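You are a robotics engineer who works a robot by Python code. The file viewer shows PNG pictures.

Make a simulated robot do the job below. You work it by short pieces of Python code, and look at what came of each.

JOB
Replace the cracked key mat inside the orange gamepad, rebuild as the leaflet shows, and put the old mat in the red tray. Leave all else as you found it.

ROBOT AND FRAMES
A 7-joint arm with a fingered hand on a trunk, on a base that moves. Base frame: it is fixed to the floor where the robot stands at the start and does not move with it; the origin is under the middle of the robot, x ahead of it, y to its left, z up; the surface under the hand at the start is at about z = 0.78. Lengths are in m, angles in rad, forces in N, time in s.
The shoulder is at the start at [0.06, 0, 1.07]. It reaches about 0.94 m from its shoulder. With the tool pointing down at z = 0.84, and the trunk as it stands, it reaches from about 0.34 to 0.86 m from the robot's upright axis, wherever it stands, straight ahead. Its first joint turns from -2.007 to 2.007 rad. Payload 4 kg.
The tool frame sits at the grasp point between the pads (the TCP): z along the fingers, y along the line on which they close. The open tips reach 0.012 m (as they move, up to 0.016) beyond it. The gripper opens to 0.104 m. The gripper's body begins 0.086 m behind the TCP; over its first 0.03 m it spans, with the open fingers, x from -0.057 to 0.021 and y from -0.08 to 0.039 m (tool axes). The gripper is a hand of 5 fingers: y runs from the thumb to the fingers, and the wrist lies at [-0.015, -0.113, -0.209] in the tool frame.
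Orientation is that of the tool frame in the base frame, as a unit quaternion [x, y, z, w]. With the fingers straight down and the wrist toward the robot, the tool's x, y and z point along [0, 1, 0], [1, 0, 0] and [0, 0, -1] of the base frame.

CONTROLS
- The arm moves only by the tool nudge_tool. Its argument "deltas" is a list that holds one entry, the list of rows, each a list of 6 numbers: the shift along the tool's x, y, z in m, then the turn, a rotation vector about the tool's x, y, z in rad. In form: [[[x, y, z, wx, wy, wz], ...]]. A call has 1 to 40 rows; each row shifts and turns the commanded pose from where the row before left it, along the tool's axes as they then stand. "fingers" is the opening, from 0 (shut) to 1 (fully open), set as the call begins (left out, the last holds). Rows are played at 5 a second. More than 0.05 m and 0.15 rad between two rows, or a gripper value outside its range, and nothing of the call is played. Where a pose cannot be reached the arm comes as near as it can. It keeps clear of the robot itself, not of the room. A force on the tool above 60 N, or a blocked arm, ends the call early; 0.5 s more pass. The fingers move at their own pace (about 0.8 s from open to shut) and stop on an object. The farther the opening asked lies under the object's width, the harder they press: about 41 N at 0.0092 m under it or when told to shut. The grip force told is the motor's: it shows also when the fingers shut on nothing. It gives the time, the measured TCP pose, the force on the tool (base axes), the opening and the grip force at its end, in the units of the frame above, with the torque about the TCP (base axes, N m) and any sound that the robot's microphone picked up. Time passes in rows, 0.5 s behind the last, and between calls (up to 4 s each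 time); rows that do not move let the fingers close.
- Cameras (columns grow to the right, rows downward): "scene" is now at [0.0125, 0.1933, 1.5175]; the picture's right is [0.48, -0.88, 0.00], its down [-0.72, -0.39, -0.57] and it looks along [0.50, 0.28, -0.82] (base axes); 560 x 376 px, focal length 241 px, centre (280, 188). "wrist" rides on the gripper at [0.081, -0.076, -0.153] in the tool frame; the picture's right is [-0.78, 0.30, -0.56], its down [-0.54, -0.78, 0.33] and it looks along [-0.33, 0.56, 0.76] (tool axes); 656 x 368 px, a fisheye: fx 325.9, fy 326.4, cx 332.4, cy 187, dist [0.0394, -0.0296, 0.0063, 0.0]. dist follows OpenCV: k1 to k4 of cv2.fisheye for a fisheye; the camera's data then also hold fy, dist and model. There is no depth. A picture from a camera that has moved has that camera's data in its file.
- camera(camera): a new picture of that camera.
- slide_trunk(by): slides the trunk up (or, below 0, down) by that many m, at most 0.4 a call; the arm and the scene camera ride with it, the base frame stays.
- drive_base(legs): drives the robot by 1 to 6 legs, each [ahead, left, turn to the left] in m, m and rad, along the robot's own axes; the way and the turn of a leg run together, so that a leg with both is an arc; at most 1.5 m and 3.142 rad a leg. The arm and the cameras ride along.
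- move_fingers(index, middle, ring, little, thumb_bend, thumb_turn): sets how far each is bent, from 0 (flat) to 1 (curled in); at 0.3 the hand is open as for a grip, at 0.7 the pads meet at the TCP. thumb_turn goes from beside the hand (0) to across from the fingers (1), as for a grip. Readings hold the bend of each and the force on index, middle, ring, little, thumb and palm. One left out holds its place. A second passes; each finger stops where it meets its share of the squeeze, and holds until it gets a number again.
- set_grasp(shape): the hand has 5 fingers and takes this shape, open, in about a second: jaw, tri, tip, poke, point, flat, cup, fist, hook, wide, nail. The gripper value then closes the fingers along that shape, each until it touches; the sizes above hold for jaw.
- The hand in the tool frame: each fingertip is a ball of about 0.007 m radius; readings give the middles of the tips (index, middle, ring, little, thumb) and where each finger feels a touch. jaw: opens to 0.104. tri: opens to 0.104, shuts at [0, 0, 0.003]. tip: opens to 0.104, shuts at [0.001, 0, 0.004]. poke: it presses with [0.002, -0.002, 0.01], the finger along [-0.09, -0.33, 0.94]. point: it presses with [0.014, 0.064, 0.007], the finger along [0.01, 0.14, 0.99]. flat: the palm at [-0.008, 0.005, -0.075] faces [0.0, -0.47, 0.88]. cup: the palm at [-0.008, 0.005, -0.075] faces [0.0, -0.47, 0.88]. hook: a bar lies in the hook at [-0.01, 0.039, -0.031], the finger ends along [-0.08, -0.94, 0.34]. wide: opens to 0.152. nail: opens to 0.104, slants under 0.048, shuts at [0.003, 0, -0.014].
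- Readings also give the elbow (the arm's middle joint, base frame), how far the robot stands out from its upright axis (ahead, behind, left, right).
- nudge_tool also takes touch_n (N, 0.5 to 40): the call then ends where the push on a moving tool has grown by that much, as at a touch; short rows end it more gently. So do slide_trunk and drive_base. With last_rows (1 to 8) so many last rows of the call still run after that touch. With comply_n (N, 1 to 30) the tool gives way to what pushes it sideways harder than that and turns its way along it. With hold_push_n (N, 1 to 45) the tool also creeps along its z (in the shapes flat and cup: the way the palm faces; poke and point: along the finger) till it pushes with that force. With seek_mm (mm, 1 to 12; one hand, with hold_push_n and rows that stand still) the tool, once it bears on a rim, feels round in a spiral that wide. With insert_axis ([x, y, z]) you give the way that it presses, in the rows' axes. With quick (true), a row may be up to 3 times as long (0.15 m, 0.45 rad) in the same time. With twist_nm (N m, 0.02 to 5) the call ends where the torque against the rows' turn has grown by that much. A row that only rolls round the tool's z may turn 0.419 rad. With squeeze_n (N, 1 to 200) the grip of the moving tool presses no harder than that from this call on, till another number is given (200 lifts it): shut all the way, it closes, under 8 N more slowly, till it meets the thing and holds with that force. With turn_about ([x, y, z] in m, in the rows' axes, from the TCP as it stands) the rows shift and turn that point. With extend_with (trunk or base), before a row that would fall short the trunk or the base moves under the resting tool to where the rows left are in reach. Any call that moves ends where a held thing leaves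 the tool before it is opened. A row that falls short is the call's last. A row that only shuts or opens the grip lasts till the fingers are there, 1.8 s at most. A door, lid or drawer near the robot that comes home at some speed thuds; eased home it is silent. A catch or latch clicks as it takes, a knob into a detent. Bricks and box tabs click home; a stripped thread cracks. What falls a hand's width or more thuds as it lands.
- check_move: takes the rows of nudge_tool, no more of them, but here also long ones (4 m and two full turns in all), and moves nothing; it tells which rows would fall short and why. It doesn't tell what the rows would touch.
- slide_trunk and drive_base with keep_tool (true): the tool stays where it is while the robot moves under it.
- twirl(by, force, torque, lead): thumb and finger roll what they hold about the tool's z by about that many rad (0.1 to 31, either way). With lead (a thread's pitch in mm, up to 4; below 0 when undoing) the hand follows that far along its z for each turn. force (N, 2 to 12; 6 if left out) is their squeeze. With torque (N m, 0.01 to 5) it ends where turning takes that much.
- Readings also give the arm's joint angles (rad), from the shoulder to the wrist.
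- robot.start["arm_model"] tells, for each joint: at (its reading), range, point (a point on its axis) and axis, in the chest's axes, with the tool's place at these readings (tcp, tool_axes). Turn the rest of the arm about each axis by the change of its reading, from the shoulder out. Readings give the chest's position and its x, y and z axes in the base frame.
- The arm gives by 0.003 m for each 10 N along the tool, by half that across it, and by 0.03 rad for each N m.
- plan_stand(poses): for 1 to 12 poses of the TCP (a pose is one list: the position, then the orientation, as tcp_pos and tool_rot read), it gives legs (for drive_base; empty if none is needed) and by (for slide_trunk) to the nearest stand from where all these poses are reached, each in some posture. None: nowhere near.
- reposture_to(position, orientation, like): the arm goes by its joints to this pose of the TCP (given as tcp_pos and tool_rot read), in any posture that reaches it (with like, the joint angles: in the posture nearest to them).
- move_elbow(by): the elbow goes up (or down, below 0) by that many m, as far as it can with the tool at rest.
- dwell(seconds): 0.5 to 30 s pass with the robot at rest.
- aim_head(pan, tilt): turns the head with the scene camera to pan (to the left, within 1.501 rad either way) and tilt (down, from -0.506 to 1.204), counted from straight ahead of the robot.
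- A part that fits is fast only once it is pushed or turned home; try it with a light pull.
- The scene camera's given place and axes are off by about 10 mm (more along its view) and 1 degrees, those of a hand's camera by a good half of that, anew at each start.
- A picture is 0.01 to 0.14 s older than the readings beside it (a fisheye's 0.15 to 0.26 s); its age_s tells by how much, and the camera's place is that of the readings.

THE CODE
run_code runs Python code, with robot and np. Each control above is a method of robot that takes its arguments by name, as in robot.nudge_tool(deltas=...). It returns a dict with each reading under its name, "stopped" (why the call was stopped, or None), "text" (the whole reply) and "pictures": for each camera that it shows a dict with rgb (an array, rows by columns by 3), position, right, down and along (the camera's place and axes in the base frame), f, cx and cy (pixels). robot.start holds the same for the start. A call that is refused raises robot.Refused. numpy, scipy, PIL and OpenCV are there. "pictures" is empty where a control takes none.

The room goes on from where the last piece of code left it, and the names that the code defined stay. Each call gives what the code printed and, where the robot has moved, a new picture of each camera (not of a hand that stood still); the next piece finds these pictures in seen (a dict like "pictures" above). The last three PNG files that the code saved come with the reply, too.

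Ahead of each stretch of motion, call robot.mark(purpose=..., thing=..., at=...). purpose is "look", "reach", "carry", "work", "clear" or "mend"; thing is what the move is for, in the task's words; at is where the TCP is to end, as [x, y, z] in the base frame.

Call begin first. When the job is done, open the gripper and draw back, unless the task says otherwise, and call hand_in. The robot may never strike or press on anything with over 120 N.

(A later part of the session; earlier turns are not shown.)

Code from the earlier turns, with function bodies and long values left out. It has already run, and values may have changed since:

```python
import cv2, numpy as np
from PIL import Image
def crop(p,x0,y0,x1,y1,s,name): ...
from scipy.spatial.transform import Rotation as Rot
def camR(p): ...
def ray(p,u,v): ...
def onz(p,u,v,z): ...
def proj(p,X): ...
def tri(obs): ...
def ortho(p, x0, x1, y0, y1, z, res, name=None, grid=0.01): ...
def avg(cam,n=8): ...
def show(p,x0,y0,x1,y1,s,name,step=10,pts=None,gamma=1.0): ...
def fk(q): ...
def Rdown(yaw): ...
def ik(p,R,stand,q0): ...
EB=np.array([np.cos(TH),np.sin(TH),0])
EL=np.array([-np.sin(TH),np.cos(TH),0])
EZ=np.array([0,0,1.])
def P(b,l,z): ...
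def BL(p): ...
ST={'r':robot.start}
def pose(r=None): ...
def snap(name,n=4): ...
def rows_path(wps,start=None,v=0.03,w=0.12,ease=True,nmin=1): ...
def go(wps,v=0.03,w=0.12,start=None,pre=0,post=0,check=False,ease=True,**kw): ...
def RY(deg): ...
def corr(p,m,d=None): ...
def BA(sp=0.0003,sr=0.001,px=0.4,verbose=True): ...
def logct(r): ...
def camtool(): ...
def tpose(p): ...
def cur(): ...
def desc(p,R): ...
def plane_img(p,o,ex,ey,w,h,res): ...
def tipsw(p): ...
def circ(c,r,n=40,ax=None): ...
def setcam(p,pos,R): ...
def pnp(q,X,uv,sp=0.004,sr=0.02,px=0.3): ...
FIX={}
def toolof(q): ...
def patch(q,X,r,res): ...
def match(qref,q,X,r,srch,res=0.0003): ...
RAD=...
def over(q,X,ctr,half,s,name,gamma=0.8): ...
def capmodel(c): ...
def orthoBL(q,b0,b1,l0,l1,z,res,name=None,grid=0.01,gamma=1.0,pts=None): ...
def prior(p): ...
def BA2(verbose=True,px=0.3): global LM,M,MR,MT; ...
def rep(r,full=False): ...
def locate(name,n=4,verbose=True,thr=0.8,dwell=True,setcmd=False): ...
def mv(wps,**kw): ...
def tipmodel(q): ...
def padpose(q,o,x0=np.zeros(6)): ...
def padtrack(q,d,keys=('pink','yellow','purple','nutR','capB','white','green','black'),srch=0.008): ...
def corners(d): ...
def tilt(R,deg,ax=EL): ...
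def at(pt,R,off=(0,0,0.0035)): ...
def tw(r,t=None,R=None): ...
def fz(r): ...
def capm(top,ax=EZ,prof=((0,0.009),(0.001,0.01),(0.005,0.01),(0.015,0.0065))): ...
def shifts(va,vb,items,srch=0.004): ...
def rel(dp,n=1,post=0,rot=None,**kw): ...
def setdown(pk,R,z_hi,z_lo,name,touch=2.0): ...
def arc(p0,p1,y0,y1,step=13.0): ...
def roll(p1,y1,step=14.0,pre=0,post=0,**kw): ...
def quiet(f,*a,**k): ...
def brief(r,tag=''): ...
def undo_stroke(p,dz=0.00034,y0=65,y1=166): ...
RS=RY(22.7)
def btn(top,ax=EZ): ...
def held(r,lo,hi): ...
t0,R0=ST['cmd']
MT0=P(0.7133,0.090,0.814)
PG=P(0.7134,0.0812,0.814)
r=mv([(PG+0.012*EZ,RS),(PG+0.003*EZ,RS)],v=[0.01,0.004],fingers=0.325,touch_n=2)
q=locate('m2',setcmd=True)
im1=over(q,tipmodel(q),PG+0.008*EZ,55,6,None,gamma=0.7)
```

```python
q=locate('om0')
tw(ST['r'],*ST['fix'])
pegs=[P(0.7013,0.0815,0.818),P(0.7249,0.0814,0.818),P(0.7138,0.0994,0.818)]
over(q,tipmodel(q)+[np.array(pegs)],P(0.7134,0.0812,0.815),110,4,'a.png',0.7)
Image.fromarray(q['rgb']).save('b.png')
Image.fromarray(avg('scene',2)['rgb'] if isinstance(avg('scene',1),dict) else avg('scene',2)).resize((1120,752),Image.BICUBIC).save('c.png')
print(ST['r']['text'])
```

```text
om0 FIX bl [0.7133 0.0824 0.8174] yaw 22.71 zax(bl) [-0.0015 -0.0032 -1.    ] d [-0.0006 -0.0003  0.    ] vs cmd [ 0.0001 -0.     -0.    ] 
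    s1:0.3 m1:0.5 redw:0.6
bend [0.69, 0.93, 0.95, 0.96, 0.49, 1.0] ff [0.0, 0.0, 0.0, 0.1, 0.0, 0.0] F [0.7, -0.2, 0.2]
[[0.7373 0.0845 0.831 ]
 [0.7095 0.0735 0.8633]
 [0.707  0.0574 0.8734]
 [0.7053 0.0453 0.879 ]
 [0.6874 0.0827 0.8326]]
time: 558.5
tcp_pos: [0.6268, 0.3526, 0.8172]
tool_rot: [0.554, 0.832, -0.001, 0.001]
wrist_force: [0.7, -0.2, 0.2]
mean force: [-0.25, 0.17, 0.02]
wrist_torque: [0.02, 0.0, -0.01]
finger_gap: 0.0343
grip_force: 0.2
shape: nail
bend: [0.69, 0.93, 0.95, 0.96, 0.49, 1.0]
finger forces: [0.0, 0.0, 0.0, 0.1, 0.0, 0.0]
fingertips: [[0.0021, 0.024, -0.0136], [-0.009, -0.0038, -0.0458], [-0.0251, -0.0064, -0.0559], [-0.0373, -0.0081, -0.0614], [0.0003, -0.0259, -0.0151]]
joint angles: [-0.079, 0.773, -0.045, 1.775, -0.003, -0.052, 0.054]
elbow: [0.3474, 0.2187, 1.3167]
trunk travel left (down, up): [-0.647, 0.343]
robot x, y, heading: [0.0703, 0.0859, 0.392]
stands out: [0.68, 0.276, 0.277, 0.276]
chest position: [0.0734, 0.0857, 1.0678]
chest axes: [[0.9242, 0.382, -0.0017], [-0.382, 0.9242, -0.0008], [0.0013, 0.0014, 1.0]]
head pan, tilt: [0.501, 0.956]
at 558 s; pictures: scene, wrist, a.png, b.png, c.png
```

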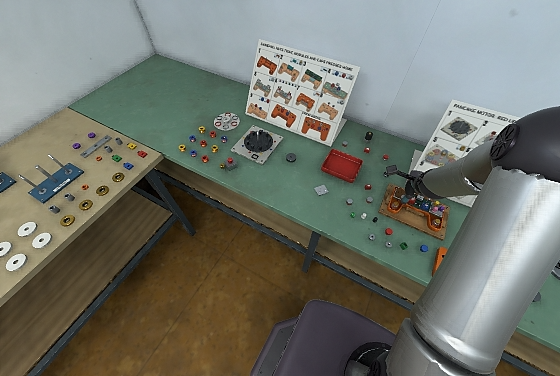

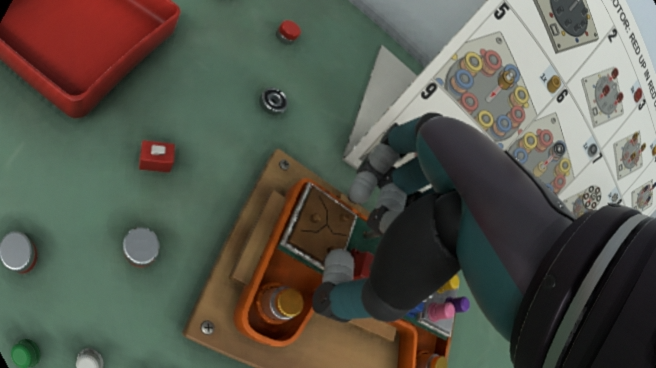

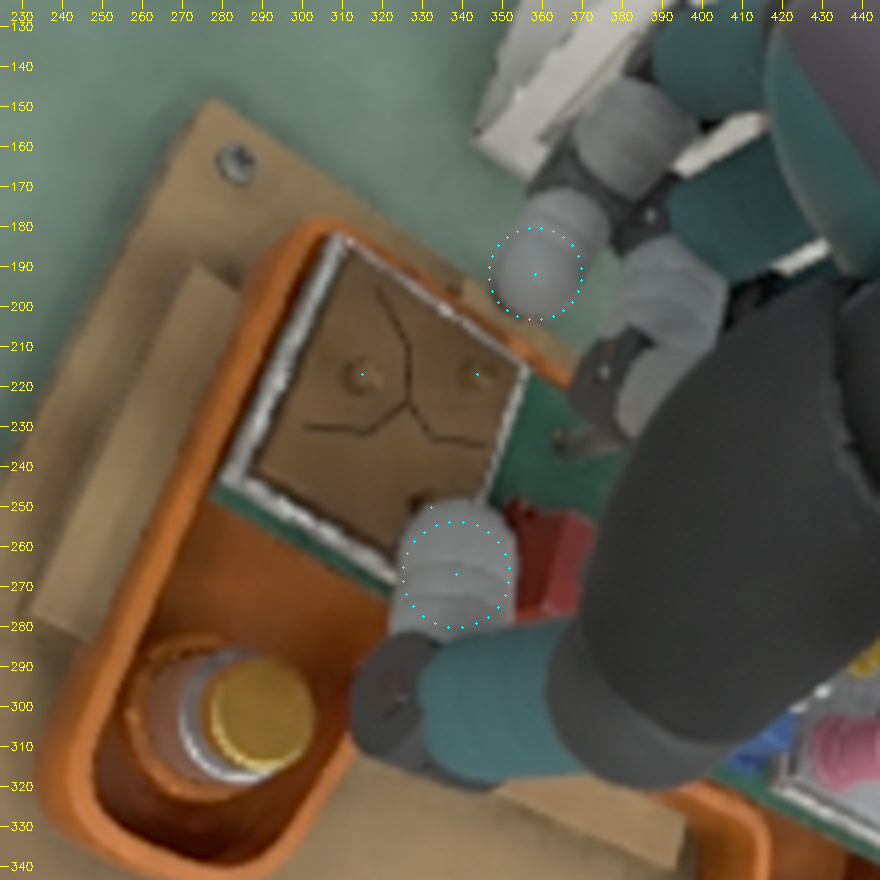

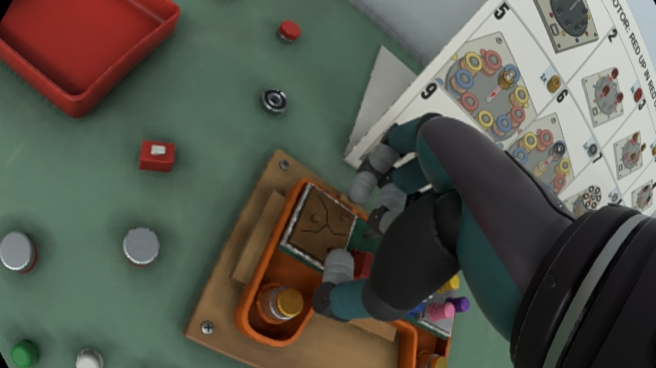

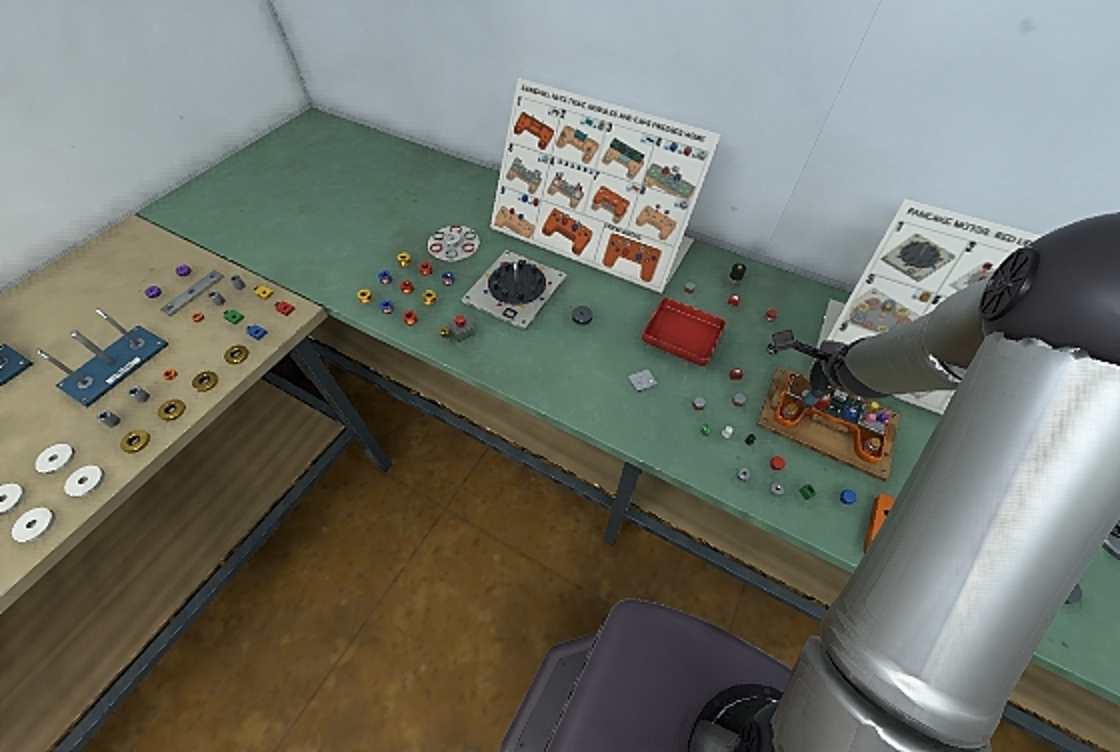

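```python
PG=P(0.7140,0.0808,0.804)
robot.mark(purpose='reach',thing='cracked key mat',at=[float(x) for x in P(0.714,0.0808,0.808)])
ST['cmd']=ST['fix']
r=mv([(P(0.7140,0.0808,0.8135),RS),(PG,RS)],v=0.0015,ease=False,touch_n=2.0)
q=locate('om1',setcmd=True)
print(fz(ST['r']));tw(ST['r'],*ST['fix']);print([l for l in ST['r']['text'].split('\n') if 'touch' in l])
over(q,tipmodel(q)+[np.array(pegs)],P(0.7134,0.0812,0.815),70,6,'a.png',0.7)
```

```text
t 560.9 bl [0.7156 0.0799 0.809 ] yaw 22.7 zax [-0.0006 -0.0028] F [ 0.8 -0.5  0.6] T [ 0.   -0.02  0.03] gap 0.0343 grip 0.0 ff [0.0, 0.0] tips [0.0021, 0.024, -0.0136] [0.0003, -0.0259, -0.0151] stop stopped in row 10: the force on the tool changed by as much as was asked; the commanded pose now lies on the row's line, as far along as the tool got
    touch: [-, -, [-0.0252, 0.0143, -0.0291], -, -]
    stopped in row 10: the force on the tool changed by as much as was asked; the commanded pose now lies on the row's line, as far along as the tool got
om1 FIX bl [0.7138 0.0809 0.8086] yaw 22.71 zax(bl) [-0.0011 -0.002  -1.    ] d [-0.001   0.0005 -0.0001] vs cmd [-0.0002  0.0001  0.0046] 
    s1:0.3 m1:0.4 redw:0.3
[-0.0532 -0.0753  0.19  ]
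bend [0.69, 0.93, 0.95, 0.96, 0.49, 1.0] ff [0.0, 0.0, 0.2, 0.1, 0.1, 0.0] F [0.2, 0.4, 0.0]
[[0.7378 0.083  0.8222]
 [0.71   0.072  0.8544]
 [0.7071 0.056  0.8649]
 [0.7058 0.0437 0.8701]
 [0.6879 0.0812 0.8237]]
[]
at 561 s; pictures: scene, wrist, a.png
```

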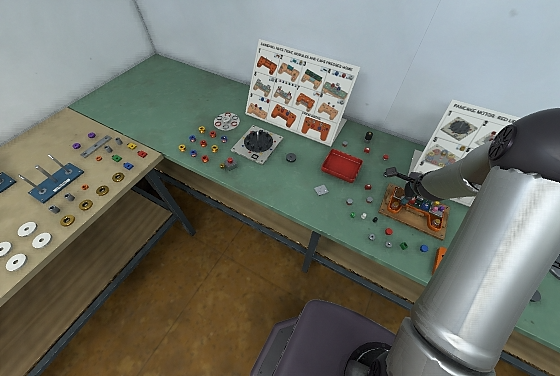

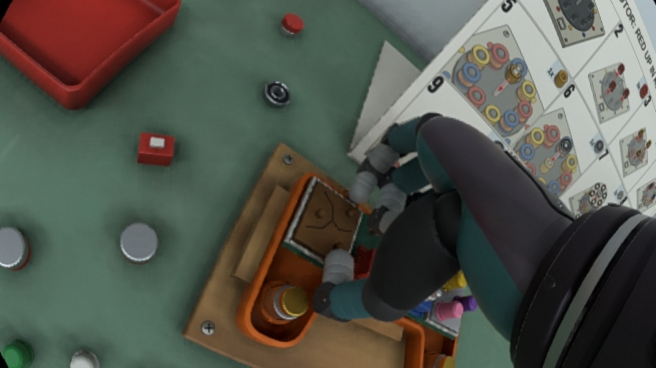

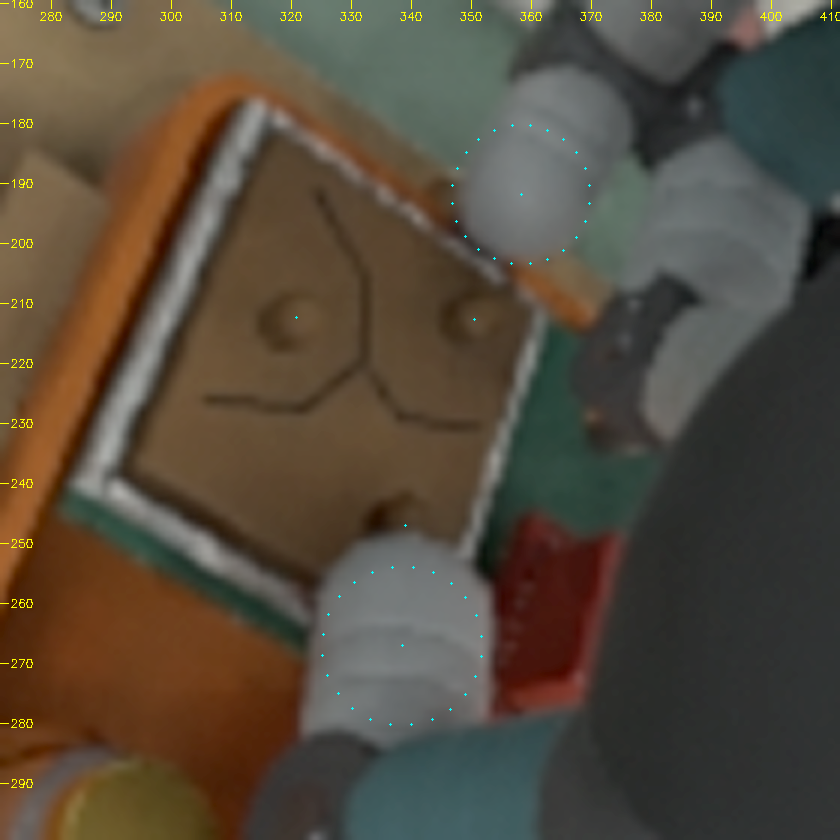

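```python
RT=tilt(RS,-9,EB);offn=(0.0012,-0.001,-0.0143)
w1=at(P(0.7131,0.0822,0.8235),RT,offn);w2=at(P(0.7131,0.0822,0.8175),RT,offn)
robot.mark(purpose='reach',thing='cracked key mat',at=[float(x) for x in at(P(0.7131,0.0822,0.821),RT,offn)[0]])
r=mv([w1,w2],v=0.0012,w=0.05,ease=False,touch_n=2.0)
q=locate('om2',setcmd=True)
print(fz(ST['r']));tw(ST['r'],*ST['fix']);print([l for l in ST['r']['text'].split('\n') if 'touch' in l])
over(q,tipmodel(q)+[np.array(pegs)],P(0.7134,0.0812,0.815),70,6,'a.png',0.7)
```

```text
t 563.6 bl [0.7149 0.0777 0.8068] yaw 22.5 zax [-0.0004 -0.151 ] F [-0.8 -0.3  1.5] T [0.04 0.07 0.01] gap 0.0341 grip 0.0 ff [0.0, 1.7] tips [0.0021, 0.024, -0.0136] [0.0019, -0.0252, -0.0151] stop stopped in row 9: the force on the tool changed by as much as was asked; the commanded pose now lies on the row's line, as far along as the tool got
    touch: [-, -, -, -, [0.0079, -0.0205, -0.0088]]
    stopped in row 9: the force on the tool changed by as much as was asked; the commanded pose now lies on the row's line, as far along as the tool got
om2 FIX bl [0.7144 0.0786 0.807 ] yaw 22.62 zax(bl) [-0.0008 -0.1508 -0.9886] d [-0.0003  0.0006  0.0001] vs cmd [ 0.0003 -0.0002  0.0035] 
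    s1:0.3 m1:0.8 redw:0.5
[-0.3053 -0.5227  2.12  ]
bend [0.69, 0.93, 0.95, 0.96, 0.5, 1.0] ff [0.0, 0.1, 0.0, 0.1, 2.3, 0.1] F [0.0, -0.9, 1.8]
[[0.7384 0.0827 0.8202]
 [0.7106 0.0766 0.8537]
 [0.7077 0.062  0.8648]
 [0.7063 0.051  0.8734]
 [0.6892 0.0828 0.8217]]
['touch: [-, -, -, -, [0.0078, -0.0209, -0.0072]]']
at 564 s; pictures: scene, wrist, a.png
```

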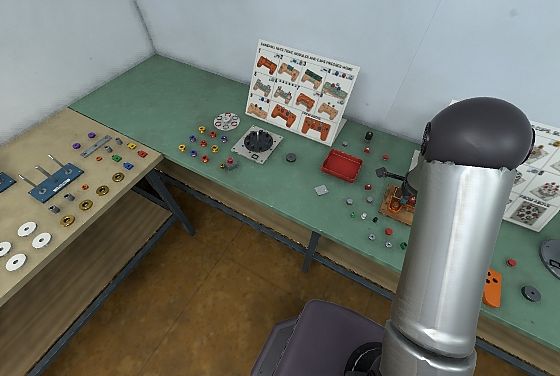

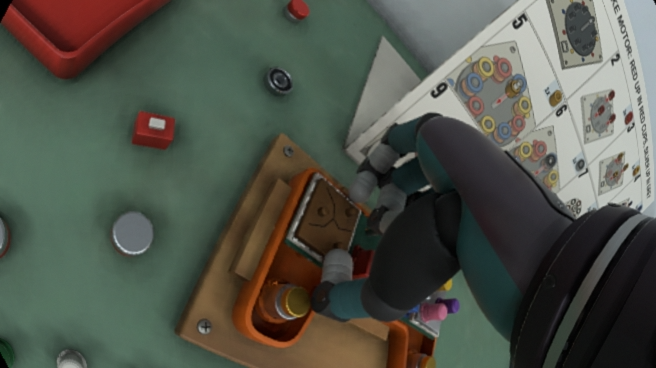

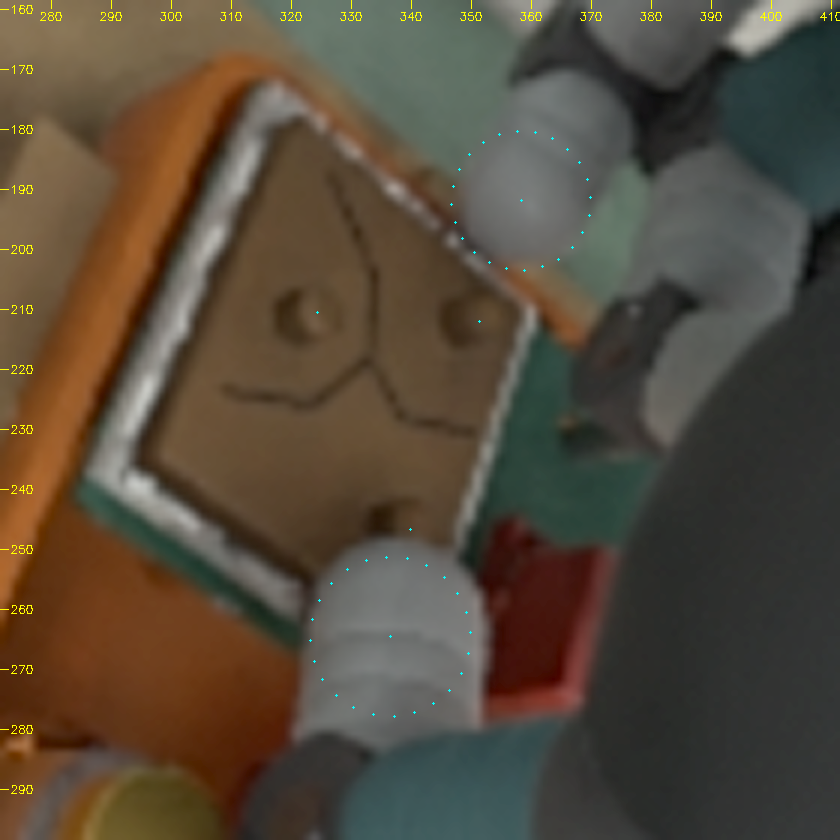

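```python
robot.mark(purpose='work',thing='cracked key mat',at=[float(x) for x in ST['cmd'][0]])
r=rep(robot.nudge_tool(deltas=[[[0.]*6]*4],fingers=0.0,squeeze_n=5,hold_push_n=2))
q=locate('om3',setcmd=True)
print(fz(ST['r']));tw(ST['r'],*ST['fix']);print([l for l in ST['r']['text'].split('\n') if 'touch' in l])
over(q,tipmodel(q)+[np.array(pegs)],P(0.7134,0.0812,0.815),70,6,'a.png',0.7)
```

```text
t 565.6 bl [0.7153 0.0779 0.8067] yaw 22.5 zax [-0.0004 -0.151 ] F [-0.7  0.5  2.5] T [-0.01  0.    0.03] gap 0.0297 grip 4.8 ff [4.6, 5.3] tips [0.0022, 0.0224, -0.0145] [0.0019, -0.0233, -0.0152] stop None
    mean force: [0.37, -0.28, 1.88]
    touch: [[-0.0007, 0.0183, -0.0069], -, -, -, [0.0013, -0.0169, -0.0103]]
om3 FIX bl [0.7145 0.079  0.8069] yaw 22.62 zax(bl) [-0.0005 -0.151  -0.9885] d [-0.0005  0.0008 -0.    ] vs cmd [ 0.0002  0.0004 -0.0001] 
    s1:0.4 m1:0.7 redw:0.5
[ 0.1972 -0.3318  1.76  ]
bend [0.7, 0.99, 1.0, 1.0, 0.5, 1.0] ff [4.7, 0.0, 0.1, 0.0, 5.5, 0.0] F [0.8, -0.2, 2.9]
[[0.737  0.0834 0.8209]
 [0.7112 0.0797 0.8648]
 [0.7088 0.0639 0.8727]
 [0.7083 0.0525 0.8804]
 [0.6913 0.0832 0.8217]]
['touch: [[0.0002, 0.0191, -0.007], -, -, -, [0.0025, -0.0171, -0.0103]]']
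at 566 s; pictures: scene, wrist, a.png
```

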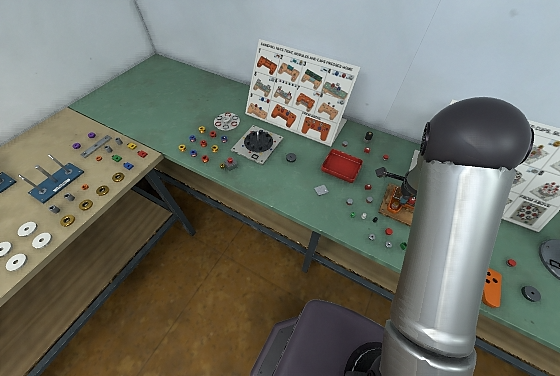

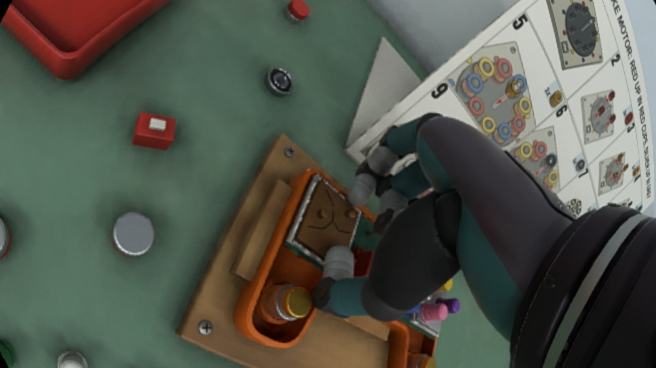

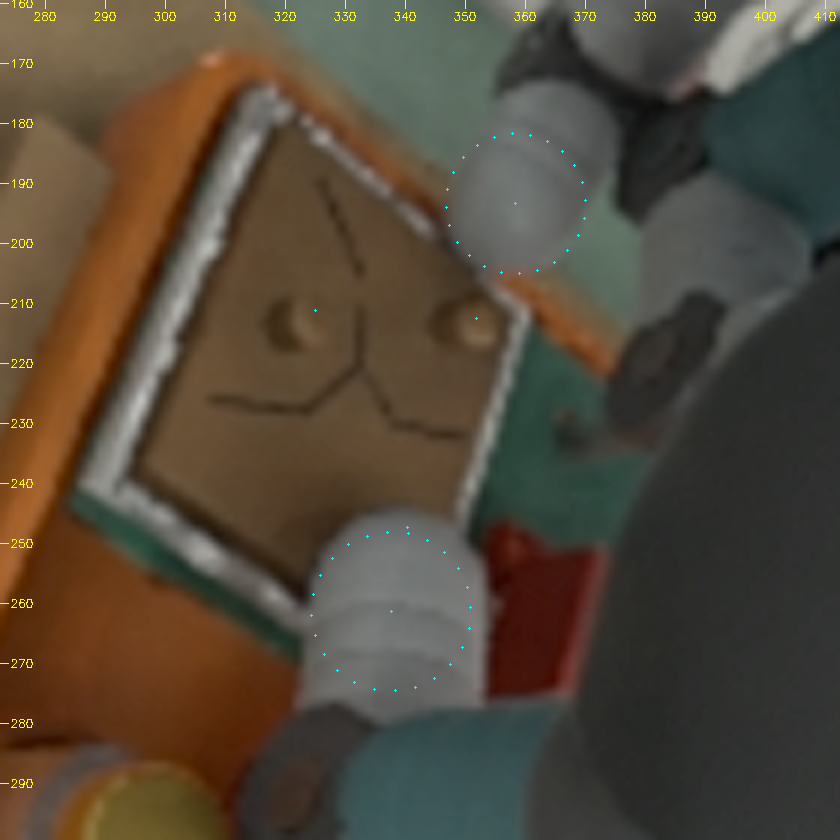

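```python
t0=ST['cmd'][0]
robot.mark(purpose='carry',thing='cracked key mat',at=[float(x) for x in t0+0.03*EZ])
r=mv([(t0+0.006*EZ,RT),(t0+0.03*EZ,RT)],v=0.005)
q=locate('om4',setcmd=True)
print(fz(ST['r']));tw(ST['r'],*ST['fix']);print([l for l in ST['r']['text'].split('\n') if 'touch' in l])
over(q,tipmodel(q),P(0.7134,0.0812,0.835),90,5,'a.png',0.7)
orthoBL(q,0.66,0.86,0.20,0.42,0.805,0.0003,'b.png',0.02,0.8)
```

```text
t 568.3 bl [0.7151 0.0769 0.8355] yaw 22.6 zax [-0.0007 -0.1608] F [0.3 0.1 0.6] T [-0.02  0.01 -0.03] gap 0.0296 grip 5.0 ff [3.4, 3.8] tips [0.0022, 0.0224, -0.0145] [0.0019, -0.0233, -0.0152] stop None
    touch: [[0.0003, 0.0182, -0.0071], -, -, -, [0.0011, -0.0181, -0.0098]]
om4 FIX bl [0.7145 0.079  0.8359] yaw 22.70 zax(bl) [ 0.0025 -0.1607 -0.987 ] d [-0.0001  0.0007 -0.0005] vs cmd [-0.    -0.    -0.001] 
    s1:0.2 m1:0.8 redw:0.3
[0.2243 0.3289 0.04  ]
bend [0.7, 0.99, 1.0, 1.0, 0.5, 1.0] ff [3.5, 0.0, 0.0, 0.0, 3.7, 0.0] F [0.0, -0.1, 0.3]
[[0.7369 0.0835 0.85  ]
 [0.711  0.0802 0.8938]
 [0.7094 0.0646 0.9029]
 [0.7081 0.0532 0.9096]
 [0.6912 0.0833 0.8506]]
['touch: [[-0.0006, 0.0177, -0.0072], -, -, -, [0.0007, -0.0171, -0.01]]']
at 569 s; pictures: scene, wrist, a.png, b.png
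```

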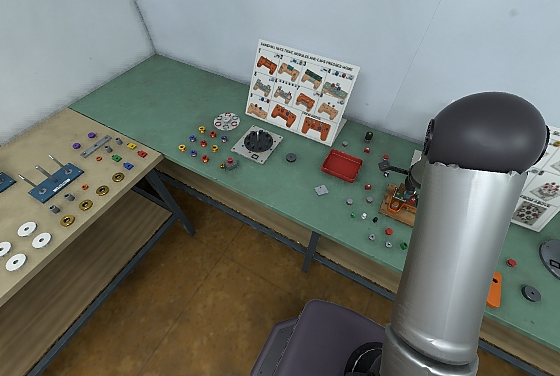

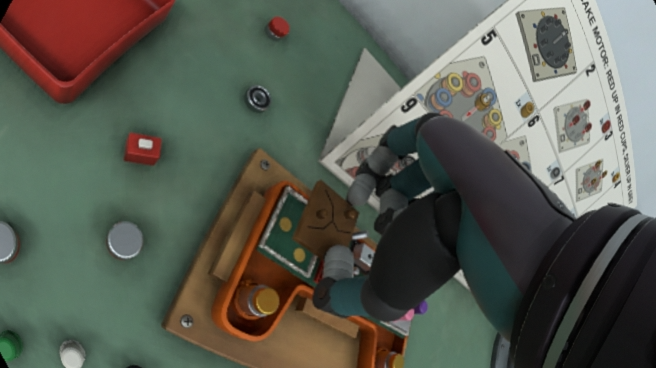

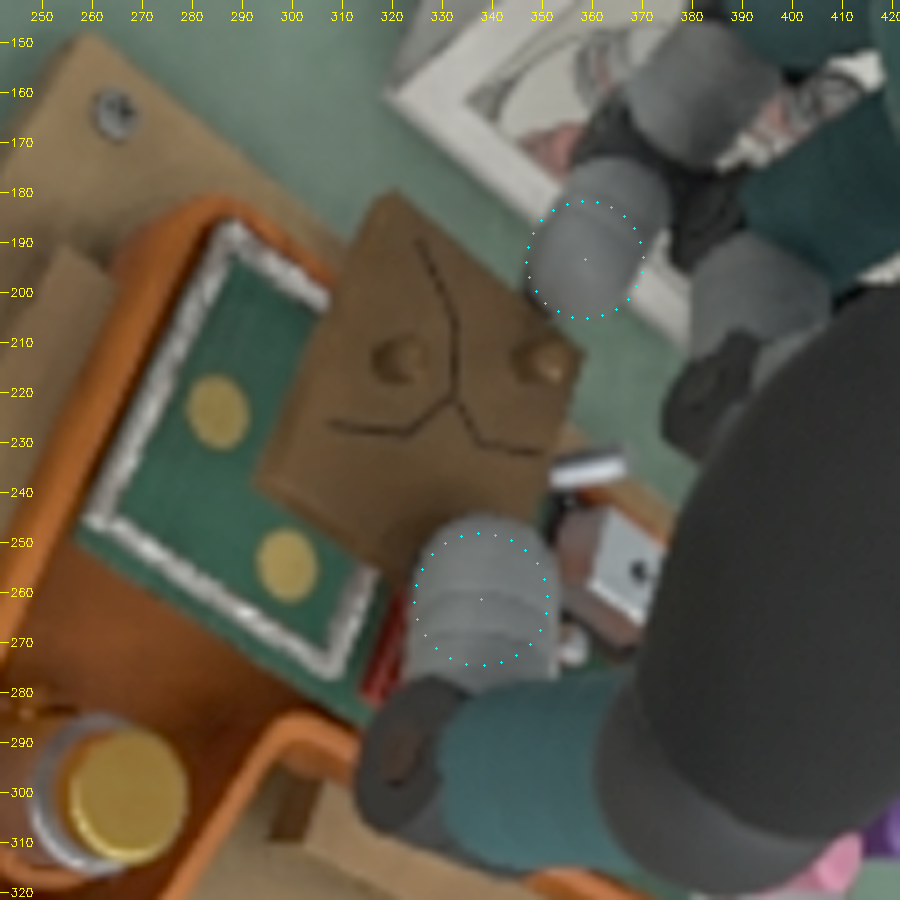

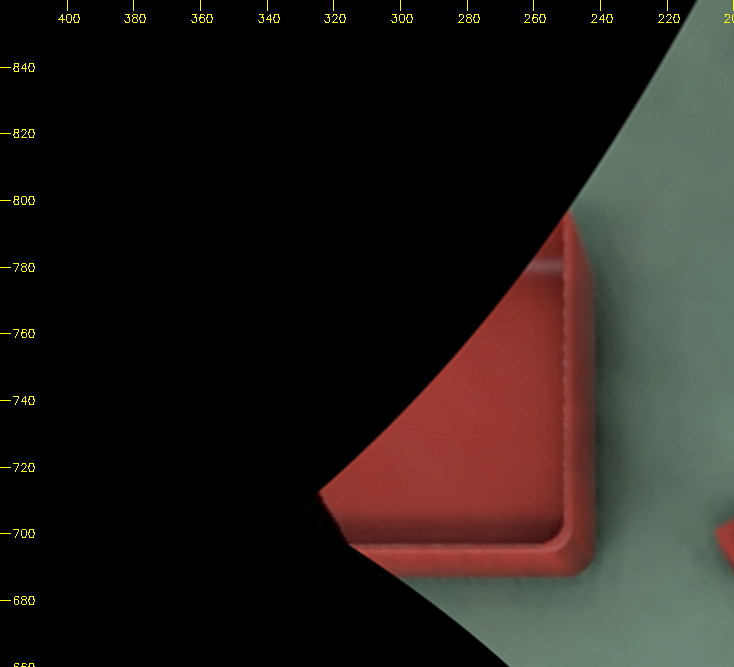

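```python
s=avg('scene',6)
orthoBL(s,0.64,0.90,0.16,0.46,0.805,0.0004,'a.png',0.02,0.8)
print([k for k in FIX])
best=[]
for k,qq in FIX.items():
    X=np.array([P(0.70,0.25,0.805),P(0.80,0.25,0.805),P(0.70,0.38,0.805),P(0.80,0.38,0.805)])
    uv=proj(qq,X);ok=((uv[:,0]>0)&(uv[:,0]<656)&(uv[:,1]>0)&(uv[:,1]<368)).sum()
    best.append((ok,k))
print(sorted(best)[::-1][:10])
orthoBL(FIX['om4'],0.68,0.745,0.06,0.125,0.812,0.0001,'b.png',0.005,0.8)
```

```text
['start', 'drive', 'v3', 'v4', 'v4b', 'v4c', 'r1', 'r2', 'r3', 'r4', 'r5', 'r6', 'r7', 'r8', 'r9', 'r10', 'r11', 'r12', 'r13', 'b1', 'b2', 'b3', 'b4', 'b5', 'b6', 'n1', 'n2', 'n3', 'n4', 'n5', 'n6', 'n7', 'n8', 'n9', 'n10', 'n11', 'n12', 'n13', 'n14', 'n15', 'n16', 'n17', 's1', 's2', 's3', 's4', 's5', 's6', 's7', 'i1', 'i2', 'k1', 'k2', 'k3', 'k4', 'w1', 'w2', 'w3', 'w4', 'g1', 'g2', 'g3', 'g4', 'm1', 'm2', 'om0', 'om1', 'om2', 'om3', 'om4']
[(np.int64(4), 'v4c'), (np.int64(4), 'v4b'), (np.int64(4), 'v4'), (np.int64(4), 'v3'), (np.int64(4), 'r9'), (np.int64(4), 'r8'), (np.int64(4), 'r7'), (np.int64(4), 'r6'), (np.int64(4), 'r5'), (np.int64(4), 'r4')]
at 569 s; pictures: a.png, b.png
```

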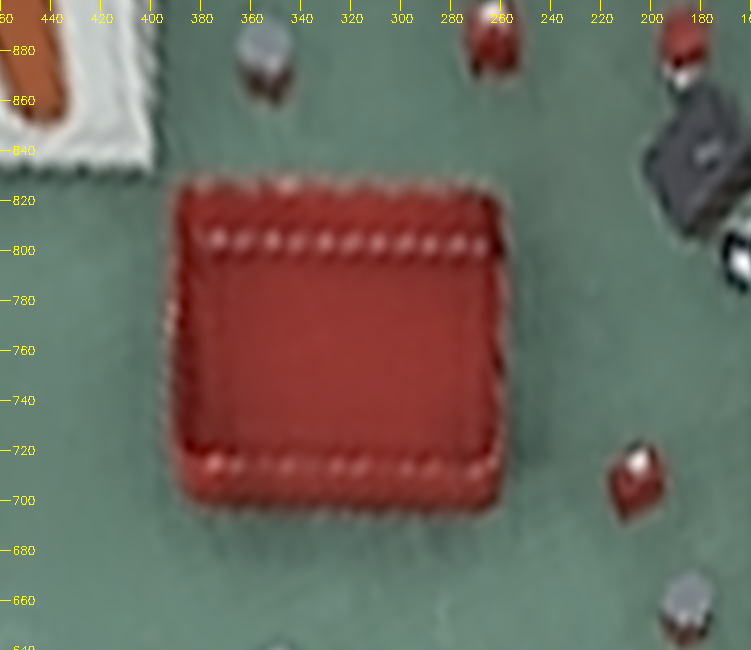

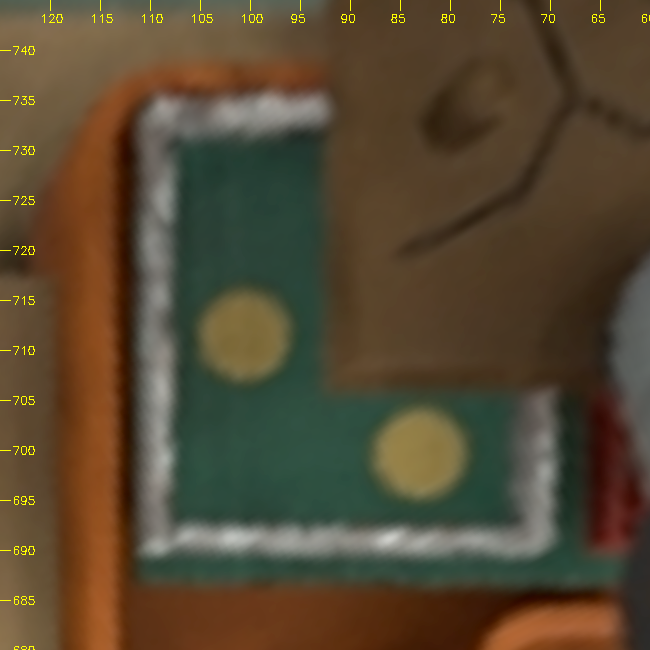

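```python
pt=P(0.753,0.305,0.7795)
robot.mark(purpose='carry',thing='old mat into the red tray',at=[float(x) for x in pt])
r=mv([(P(0.722,0.16,0.842),RT),(P(0.750,0.28,0.835),RT),(P(0.753,0.303,0.815),RT),(P(0.753,0.305,0.792),RT)],v=0.022)
q=locate('t1',setcmd=False)
print(fz(ST['r']));print([l for l in ST['r']['text'].split('\n') if 'touch' in l])
orthoBL(q,0.66,0.86,0.20,0.42,0.805,0.0003,'b.png',0.02,0.8)
```

```text
t 572.4 bl [0.7535 0.303  0.7917] yaw 22.7 zax [ 0.002  -0.1613] F [-0.3 -0.1 -1.4] T [-0.06  0.02 -0.05] gap 0.0295 grip 4.5 ff [3.2, 3.6] tips [0.0022, 0.0224, -0.0145] [0.0019, -0.0233, -0.0152] stop None
    touch: [[0.0009, 0.0177, -0.007], -, -, -, [0.0007, -0.0172, -0.0098]]
t1 FIX bl [0.7542 0.3044 0.7926] yaw 22.64 zax(bl) [ 0.0027 -0.16   -0.9871] d [0. 0. 0.] vs cmd [ 0.0012 -0.0006  0.0006] 
    
[ 0.0311  0.2038 -0.09  ]
['touch: [[0.0011, 0.0176, -0.0068], -, -, -, [0.0007, -0.0169, -0.0092]]']
at 573 s; pictures: scene, wrist, b.png
```

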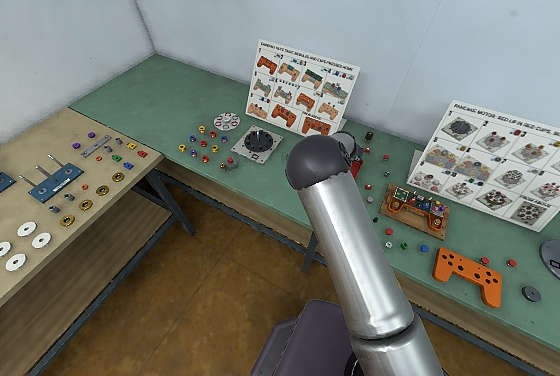

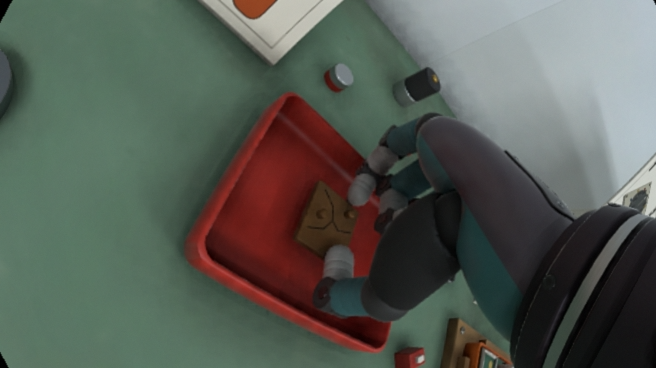

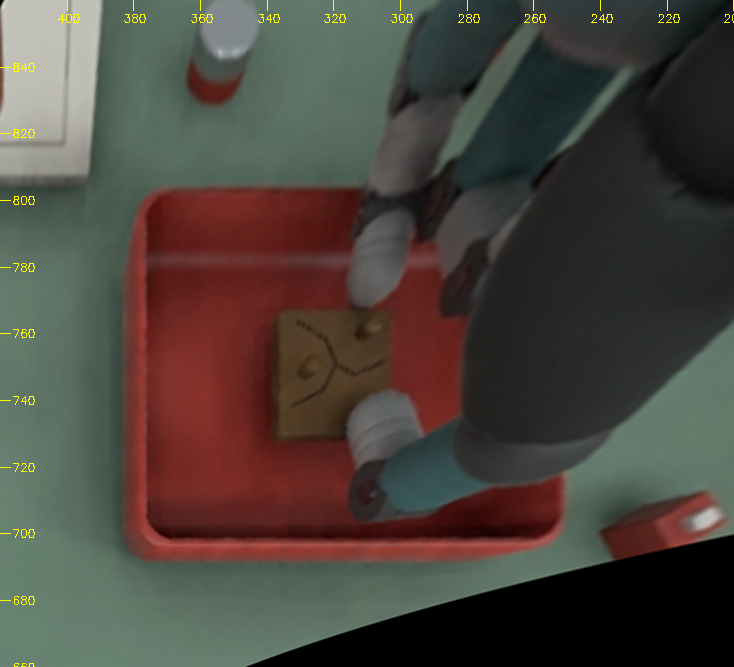

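```python
r=mv([(P(0.752,0.305,0.777),RT)],v=0.002,ease=False,touch_n=2.0)
t,R=pose(r);ST['cmd']=(ST['cmd'][0]+(t[2]-ST['cmd'][0][2])*EZ,RT)
q=locate('t2')
print(fz(ST['r']));print([l for l in ST['r']['text'].split('\n') if 'touch' in l])
```

```text
t 575.0 bl [0.7553 0.3044 0.7826] yaw 22.6 zax [-0.0024 -0.1548] F [-0.   0.2  1.2] T [-0.01  0.    0.  ] gap 0.0298 grip 5.2 ff [4.4, 4.1] tips [0.0022, 0.0224, -0.0145] [0.0019, -0.0233, -0.0152] stop stopped in row 8: the force on the tool changed by as much as was asked; the commanded pose now lies on the row's line, as far along as the tool got
    touch: [[0.0012, 0.0179, -0.0066], -, -, -, [0.001, -0.0173, -0.0099]]
    stopped in row 8: the force on the tool changed by as much as was asked; the commanded pose now lies on the row's line, as far along as the tool got
t2 FIX bl [0.7547 0.3054 0.7824] yaw 22.65 zax(bl) [-0.003  -0.1536 -0.9881] d [0. 0. 0.] vs cmd [ 0.0027  0.0004 -0.0002] 
    
[-0.4148 -0.1625  0.29  ]
['touch: [[0.0016, 0.0176, -0.0068], -, -, -, [0.0011, -0.0168, -0.0105]]']
at 575 s; pictures: scene, wrist
```

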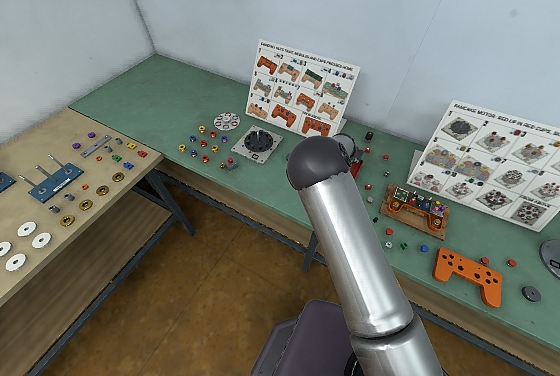

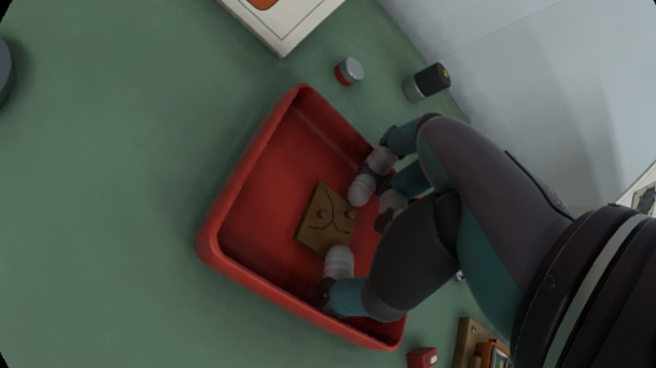

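```python
fd=np.array([-0.09,-0.33,0.94]);fd/=np.linalg.norm(fd)
def pokeR(yaw,frac=1.0):
    R0=RY(yaw);v=R0@fd;ax=np.cross(v,-EZ);a=np.arcsin(np.linalg.norm(ax))
    return Rot.from_rotvec(ax/np.linalg.norm(ax)*a*frac).as_matrix()@R0
RP=pokeR(30);offp=(0.002,-0.002,0.01)
t0=ST['cmd'][0]
robot.mark(purpose='clear',thing='old mat',at=[float(x) for x in t0+0.06*EZ])
r=mv([(t0+0.012*EZ,RT),(t0+0.045*EZ-0.003*EL,RT)],v=0.012,pre=2,fingers=0.36)
hov=at(P(0.701,0.053,0.856),RP,offp)
robot.mark(purpose='reach',thing='red stick module',at=[float(x) for x in hov[0]])
r=mv([(P(0.735,0.24,0.865),tilt(RS,-4,EB)),(hov[0]+0.05*EL+0.012*EZ,RP),(hov[0]+0.008*EZ,RP)],v=0.03)
r=rep(robot.set_grasp(shape='poke'))
q=locate('p1')
tw(ST['r'],*ST['fix'])
over(q,tipmodel(q),P(0.705,0.04,0.83),100,4,'a.png',0.7)
```

```text
t 578.1 bl [0.7543 0.3005 0.8264] yaw 22.6 zax [-0.004  -0.1559] F [-0.2 -0.3  0.1] T [-0.03  0.01  0.02] gap 0.0374 grip 0.0 ff [0.1, 0.0] tips [0.0021, 0.0262, -0.014] [0.0012, -0.0271, -0.0146] stop None
t 580.8 bl [0.702  0.0488 0.8732] yaw 29.0 zax [0.3145 0.133 ] F [-0.2  1.   0.1] T [-0.02 -0.    0.06] gap 0.0374 grip 0.1 ff [0.0, 0.0] tips [0.0021, 0.0262, -0.014] [0.0012, -0.0271, -0.0146] stop None
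t 582.4 bl [0.7021 0.0487 0.8731] yaw 29.0 zax [0.3145 0.133 ] F [-1.3  0.  -0.2] T [ 0.    0.01 -0.01] gap 0.0 grip 0.0 ff [0.0, 0.0] tips [0.0017, 0.0051, 0.0044] [0.0104, 0.0014, -0.0396] stop None
p1 FIX bl [0.7015 0.0492 0.8731] yaw 29.05 zax(bl) [ 0.3144  0.1338 -0.9398] d [-0.0006  0.0001 -0.0007] vs cmd [ 0.0015 -0.0007 -0.0008] 
    s1:0.1 m1:0.2 redw:0.1
bend [0.7, 0.93, 0.95, 0.96, 1.0, 1.0] ff [0.1, 0.0, 0.1, 0.0, 0.0, 0.1] F [-0.4, 0.2, 0.8]
[[0.7036 0.0516 0.8708]
 [0.6839 0.0335 0.9147]
 [0.6814 0.0166 0.9206]
 [0.6792 0.0026 0.9242]
 [0.6852 0.0493 0.9116]]
at 583 s; pictures: scene, wrist, a.png
```

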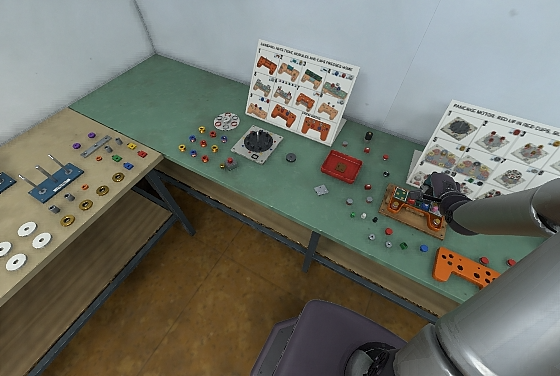

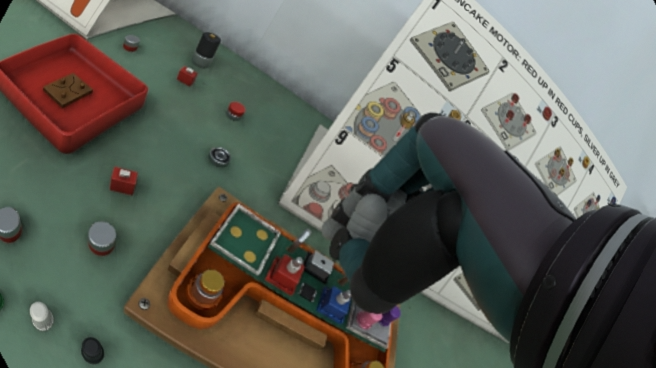

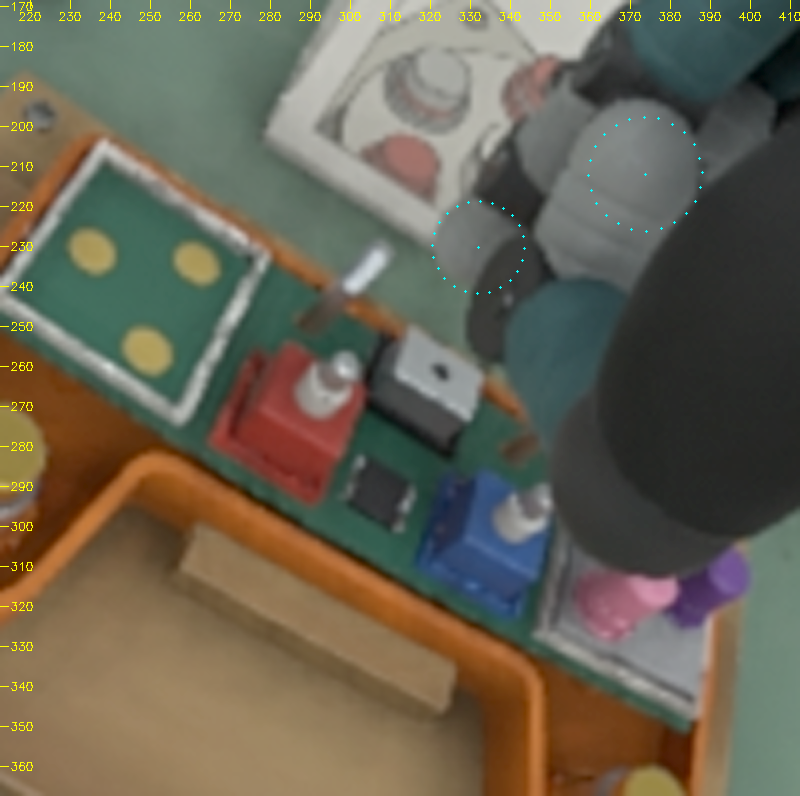

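```python
q=FIX['p1']
for z in (0.835,0.8365,0.838):
    print(z,BL(onz(q,298.3,259.3,z)),BL(onz(q,348.3,291.5,z)))
over(q,[np.array([P(0.701,0.053,0.8365),P(0.701,0.009,0.8365),P(0.7268,0.0552,0.838),P(0.7265,0.0055,0.838)])],P(0.705,0.035,0.825),55,8,'a.png',0.7)
orthoBL(q,0.68,0.745,0.06,0.125,0.812,0.0001,'b.png',0.005,0.8)
orthoBL(q,0.68,0.745,-0.01,0.075,0.824,0.0001,'c.png',0.005,0.8)
```

```text
0.835 [0.7008 0.0542 0.835 ] [0.6998 0.0119 0.835 ]
0.8365 [0.6995 0.0547 0.8365] [0.6985 0.0127 0.8365]
0.838 [0.6982 0.0551 0.838 ] [0.6971 0.0135 0.838 ]
at 583 s; pictures: a.png, b.png, c.png
```

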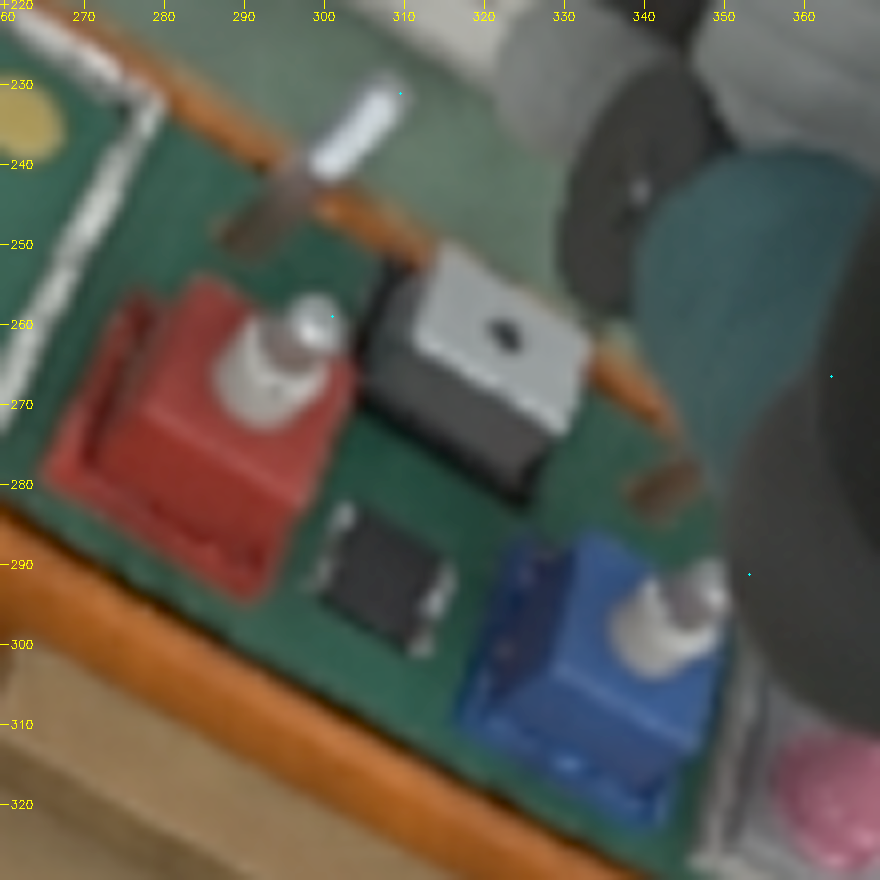

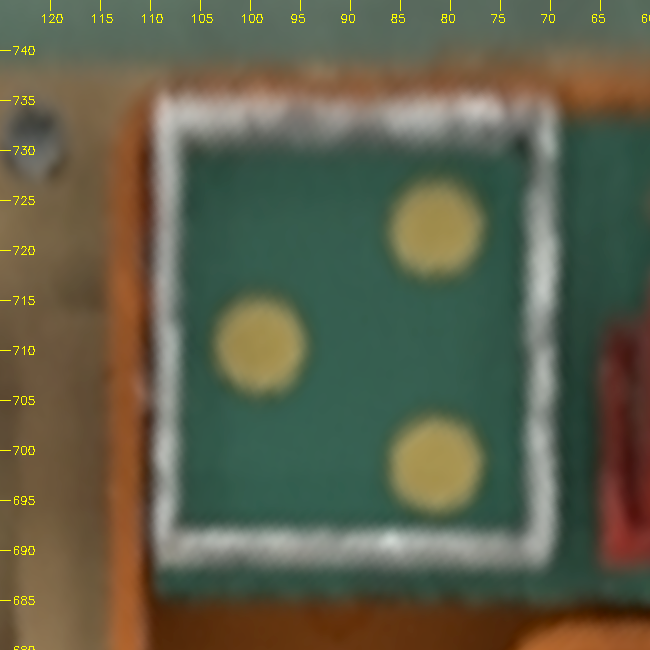

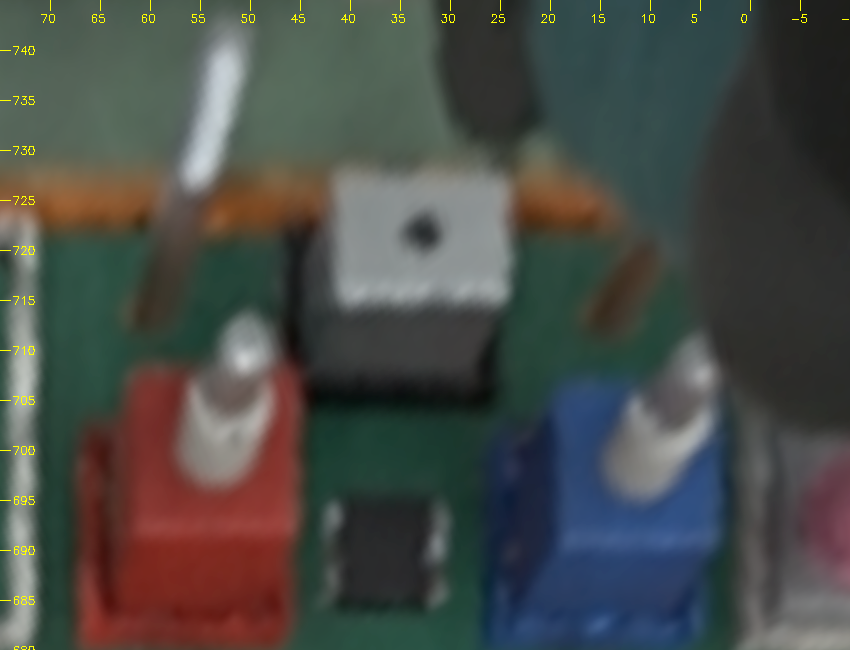

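```python
ims=[]
names=['s5','s6','s7','i1','i2','k1','k4','w1','w4','g1','g4','m1']
for k in names:
    qq=FIX[k];uv=proj(qq,P(0.701,0.031,0.83))
    print(k,BL(qq['position']),uv.round(0))
    im=np.zeros((400,400,3),np.uint8)
    if 0<uv[0]<656 and 0<uv[1]<368:
        a=show(qq,uv[0]-50,uv[1]-50,uv[0]+50,uv[1]+50,4,None,20,pts=proj(qq,np.array([P(0.701,0.053,0.8365),P(0.701,0.009,0.8365)])),gamma=0.7)
        im[:min(400,a.shape[0]),:min(400,a.shape[1])]=a[:400,:400]
    cv2.putText(im,k,(340,390),0,0.8,(255,255,255),2);ims.append(im)
Image.fromarray(np.vstack([np.hstack(ims[i:i+4]) for i in (0,4,8)])).save('a.png')
```

```text
s5 [0.6252 0.115  1.0218] [300. 262.]
s6 [ 0.4759 -0.0629  0.9587] [222. -56.]
s7 [ 0.4767 -0.062   0.9495] [228. -65.]
i1 [ 0.6162 -0.0205  1.0262] [251. 206.]
i2 [0.6239 0.1828 1.0098] [383. 297.]
k1 [0.6251 0.1812 0.9838] [409. 296.]
k4 [0.5016 0.2163 0.9493] [488. 171.]
w1 [0.604  0.0789 1.0003] [322. 325.]
w4 [0.4652 0.182  0.9499] [525. 319.]
g1 [0.6042 0.1563 0.9995] [379. 278.]
g4 [0.4753 0.2784 0.9504] [527. 213.]
m1 [0.6224 0.171  1.0041] [380. 292.]
at 583 s; pictures: a.png
```

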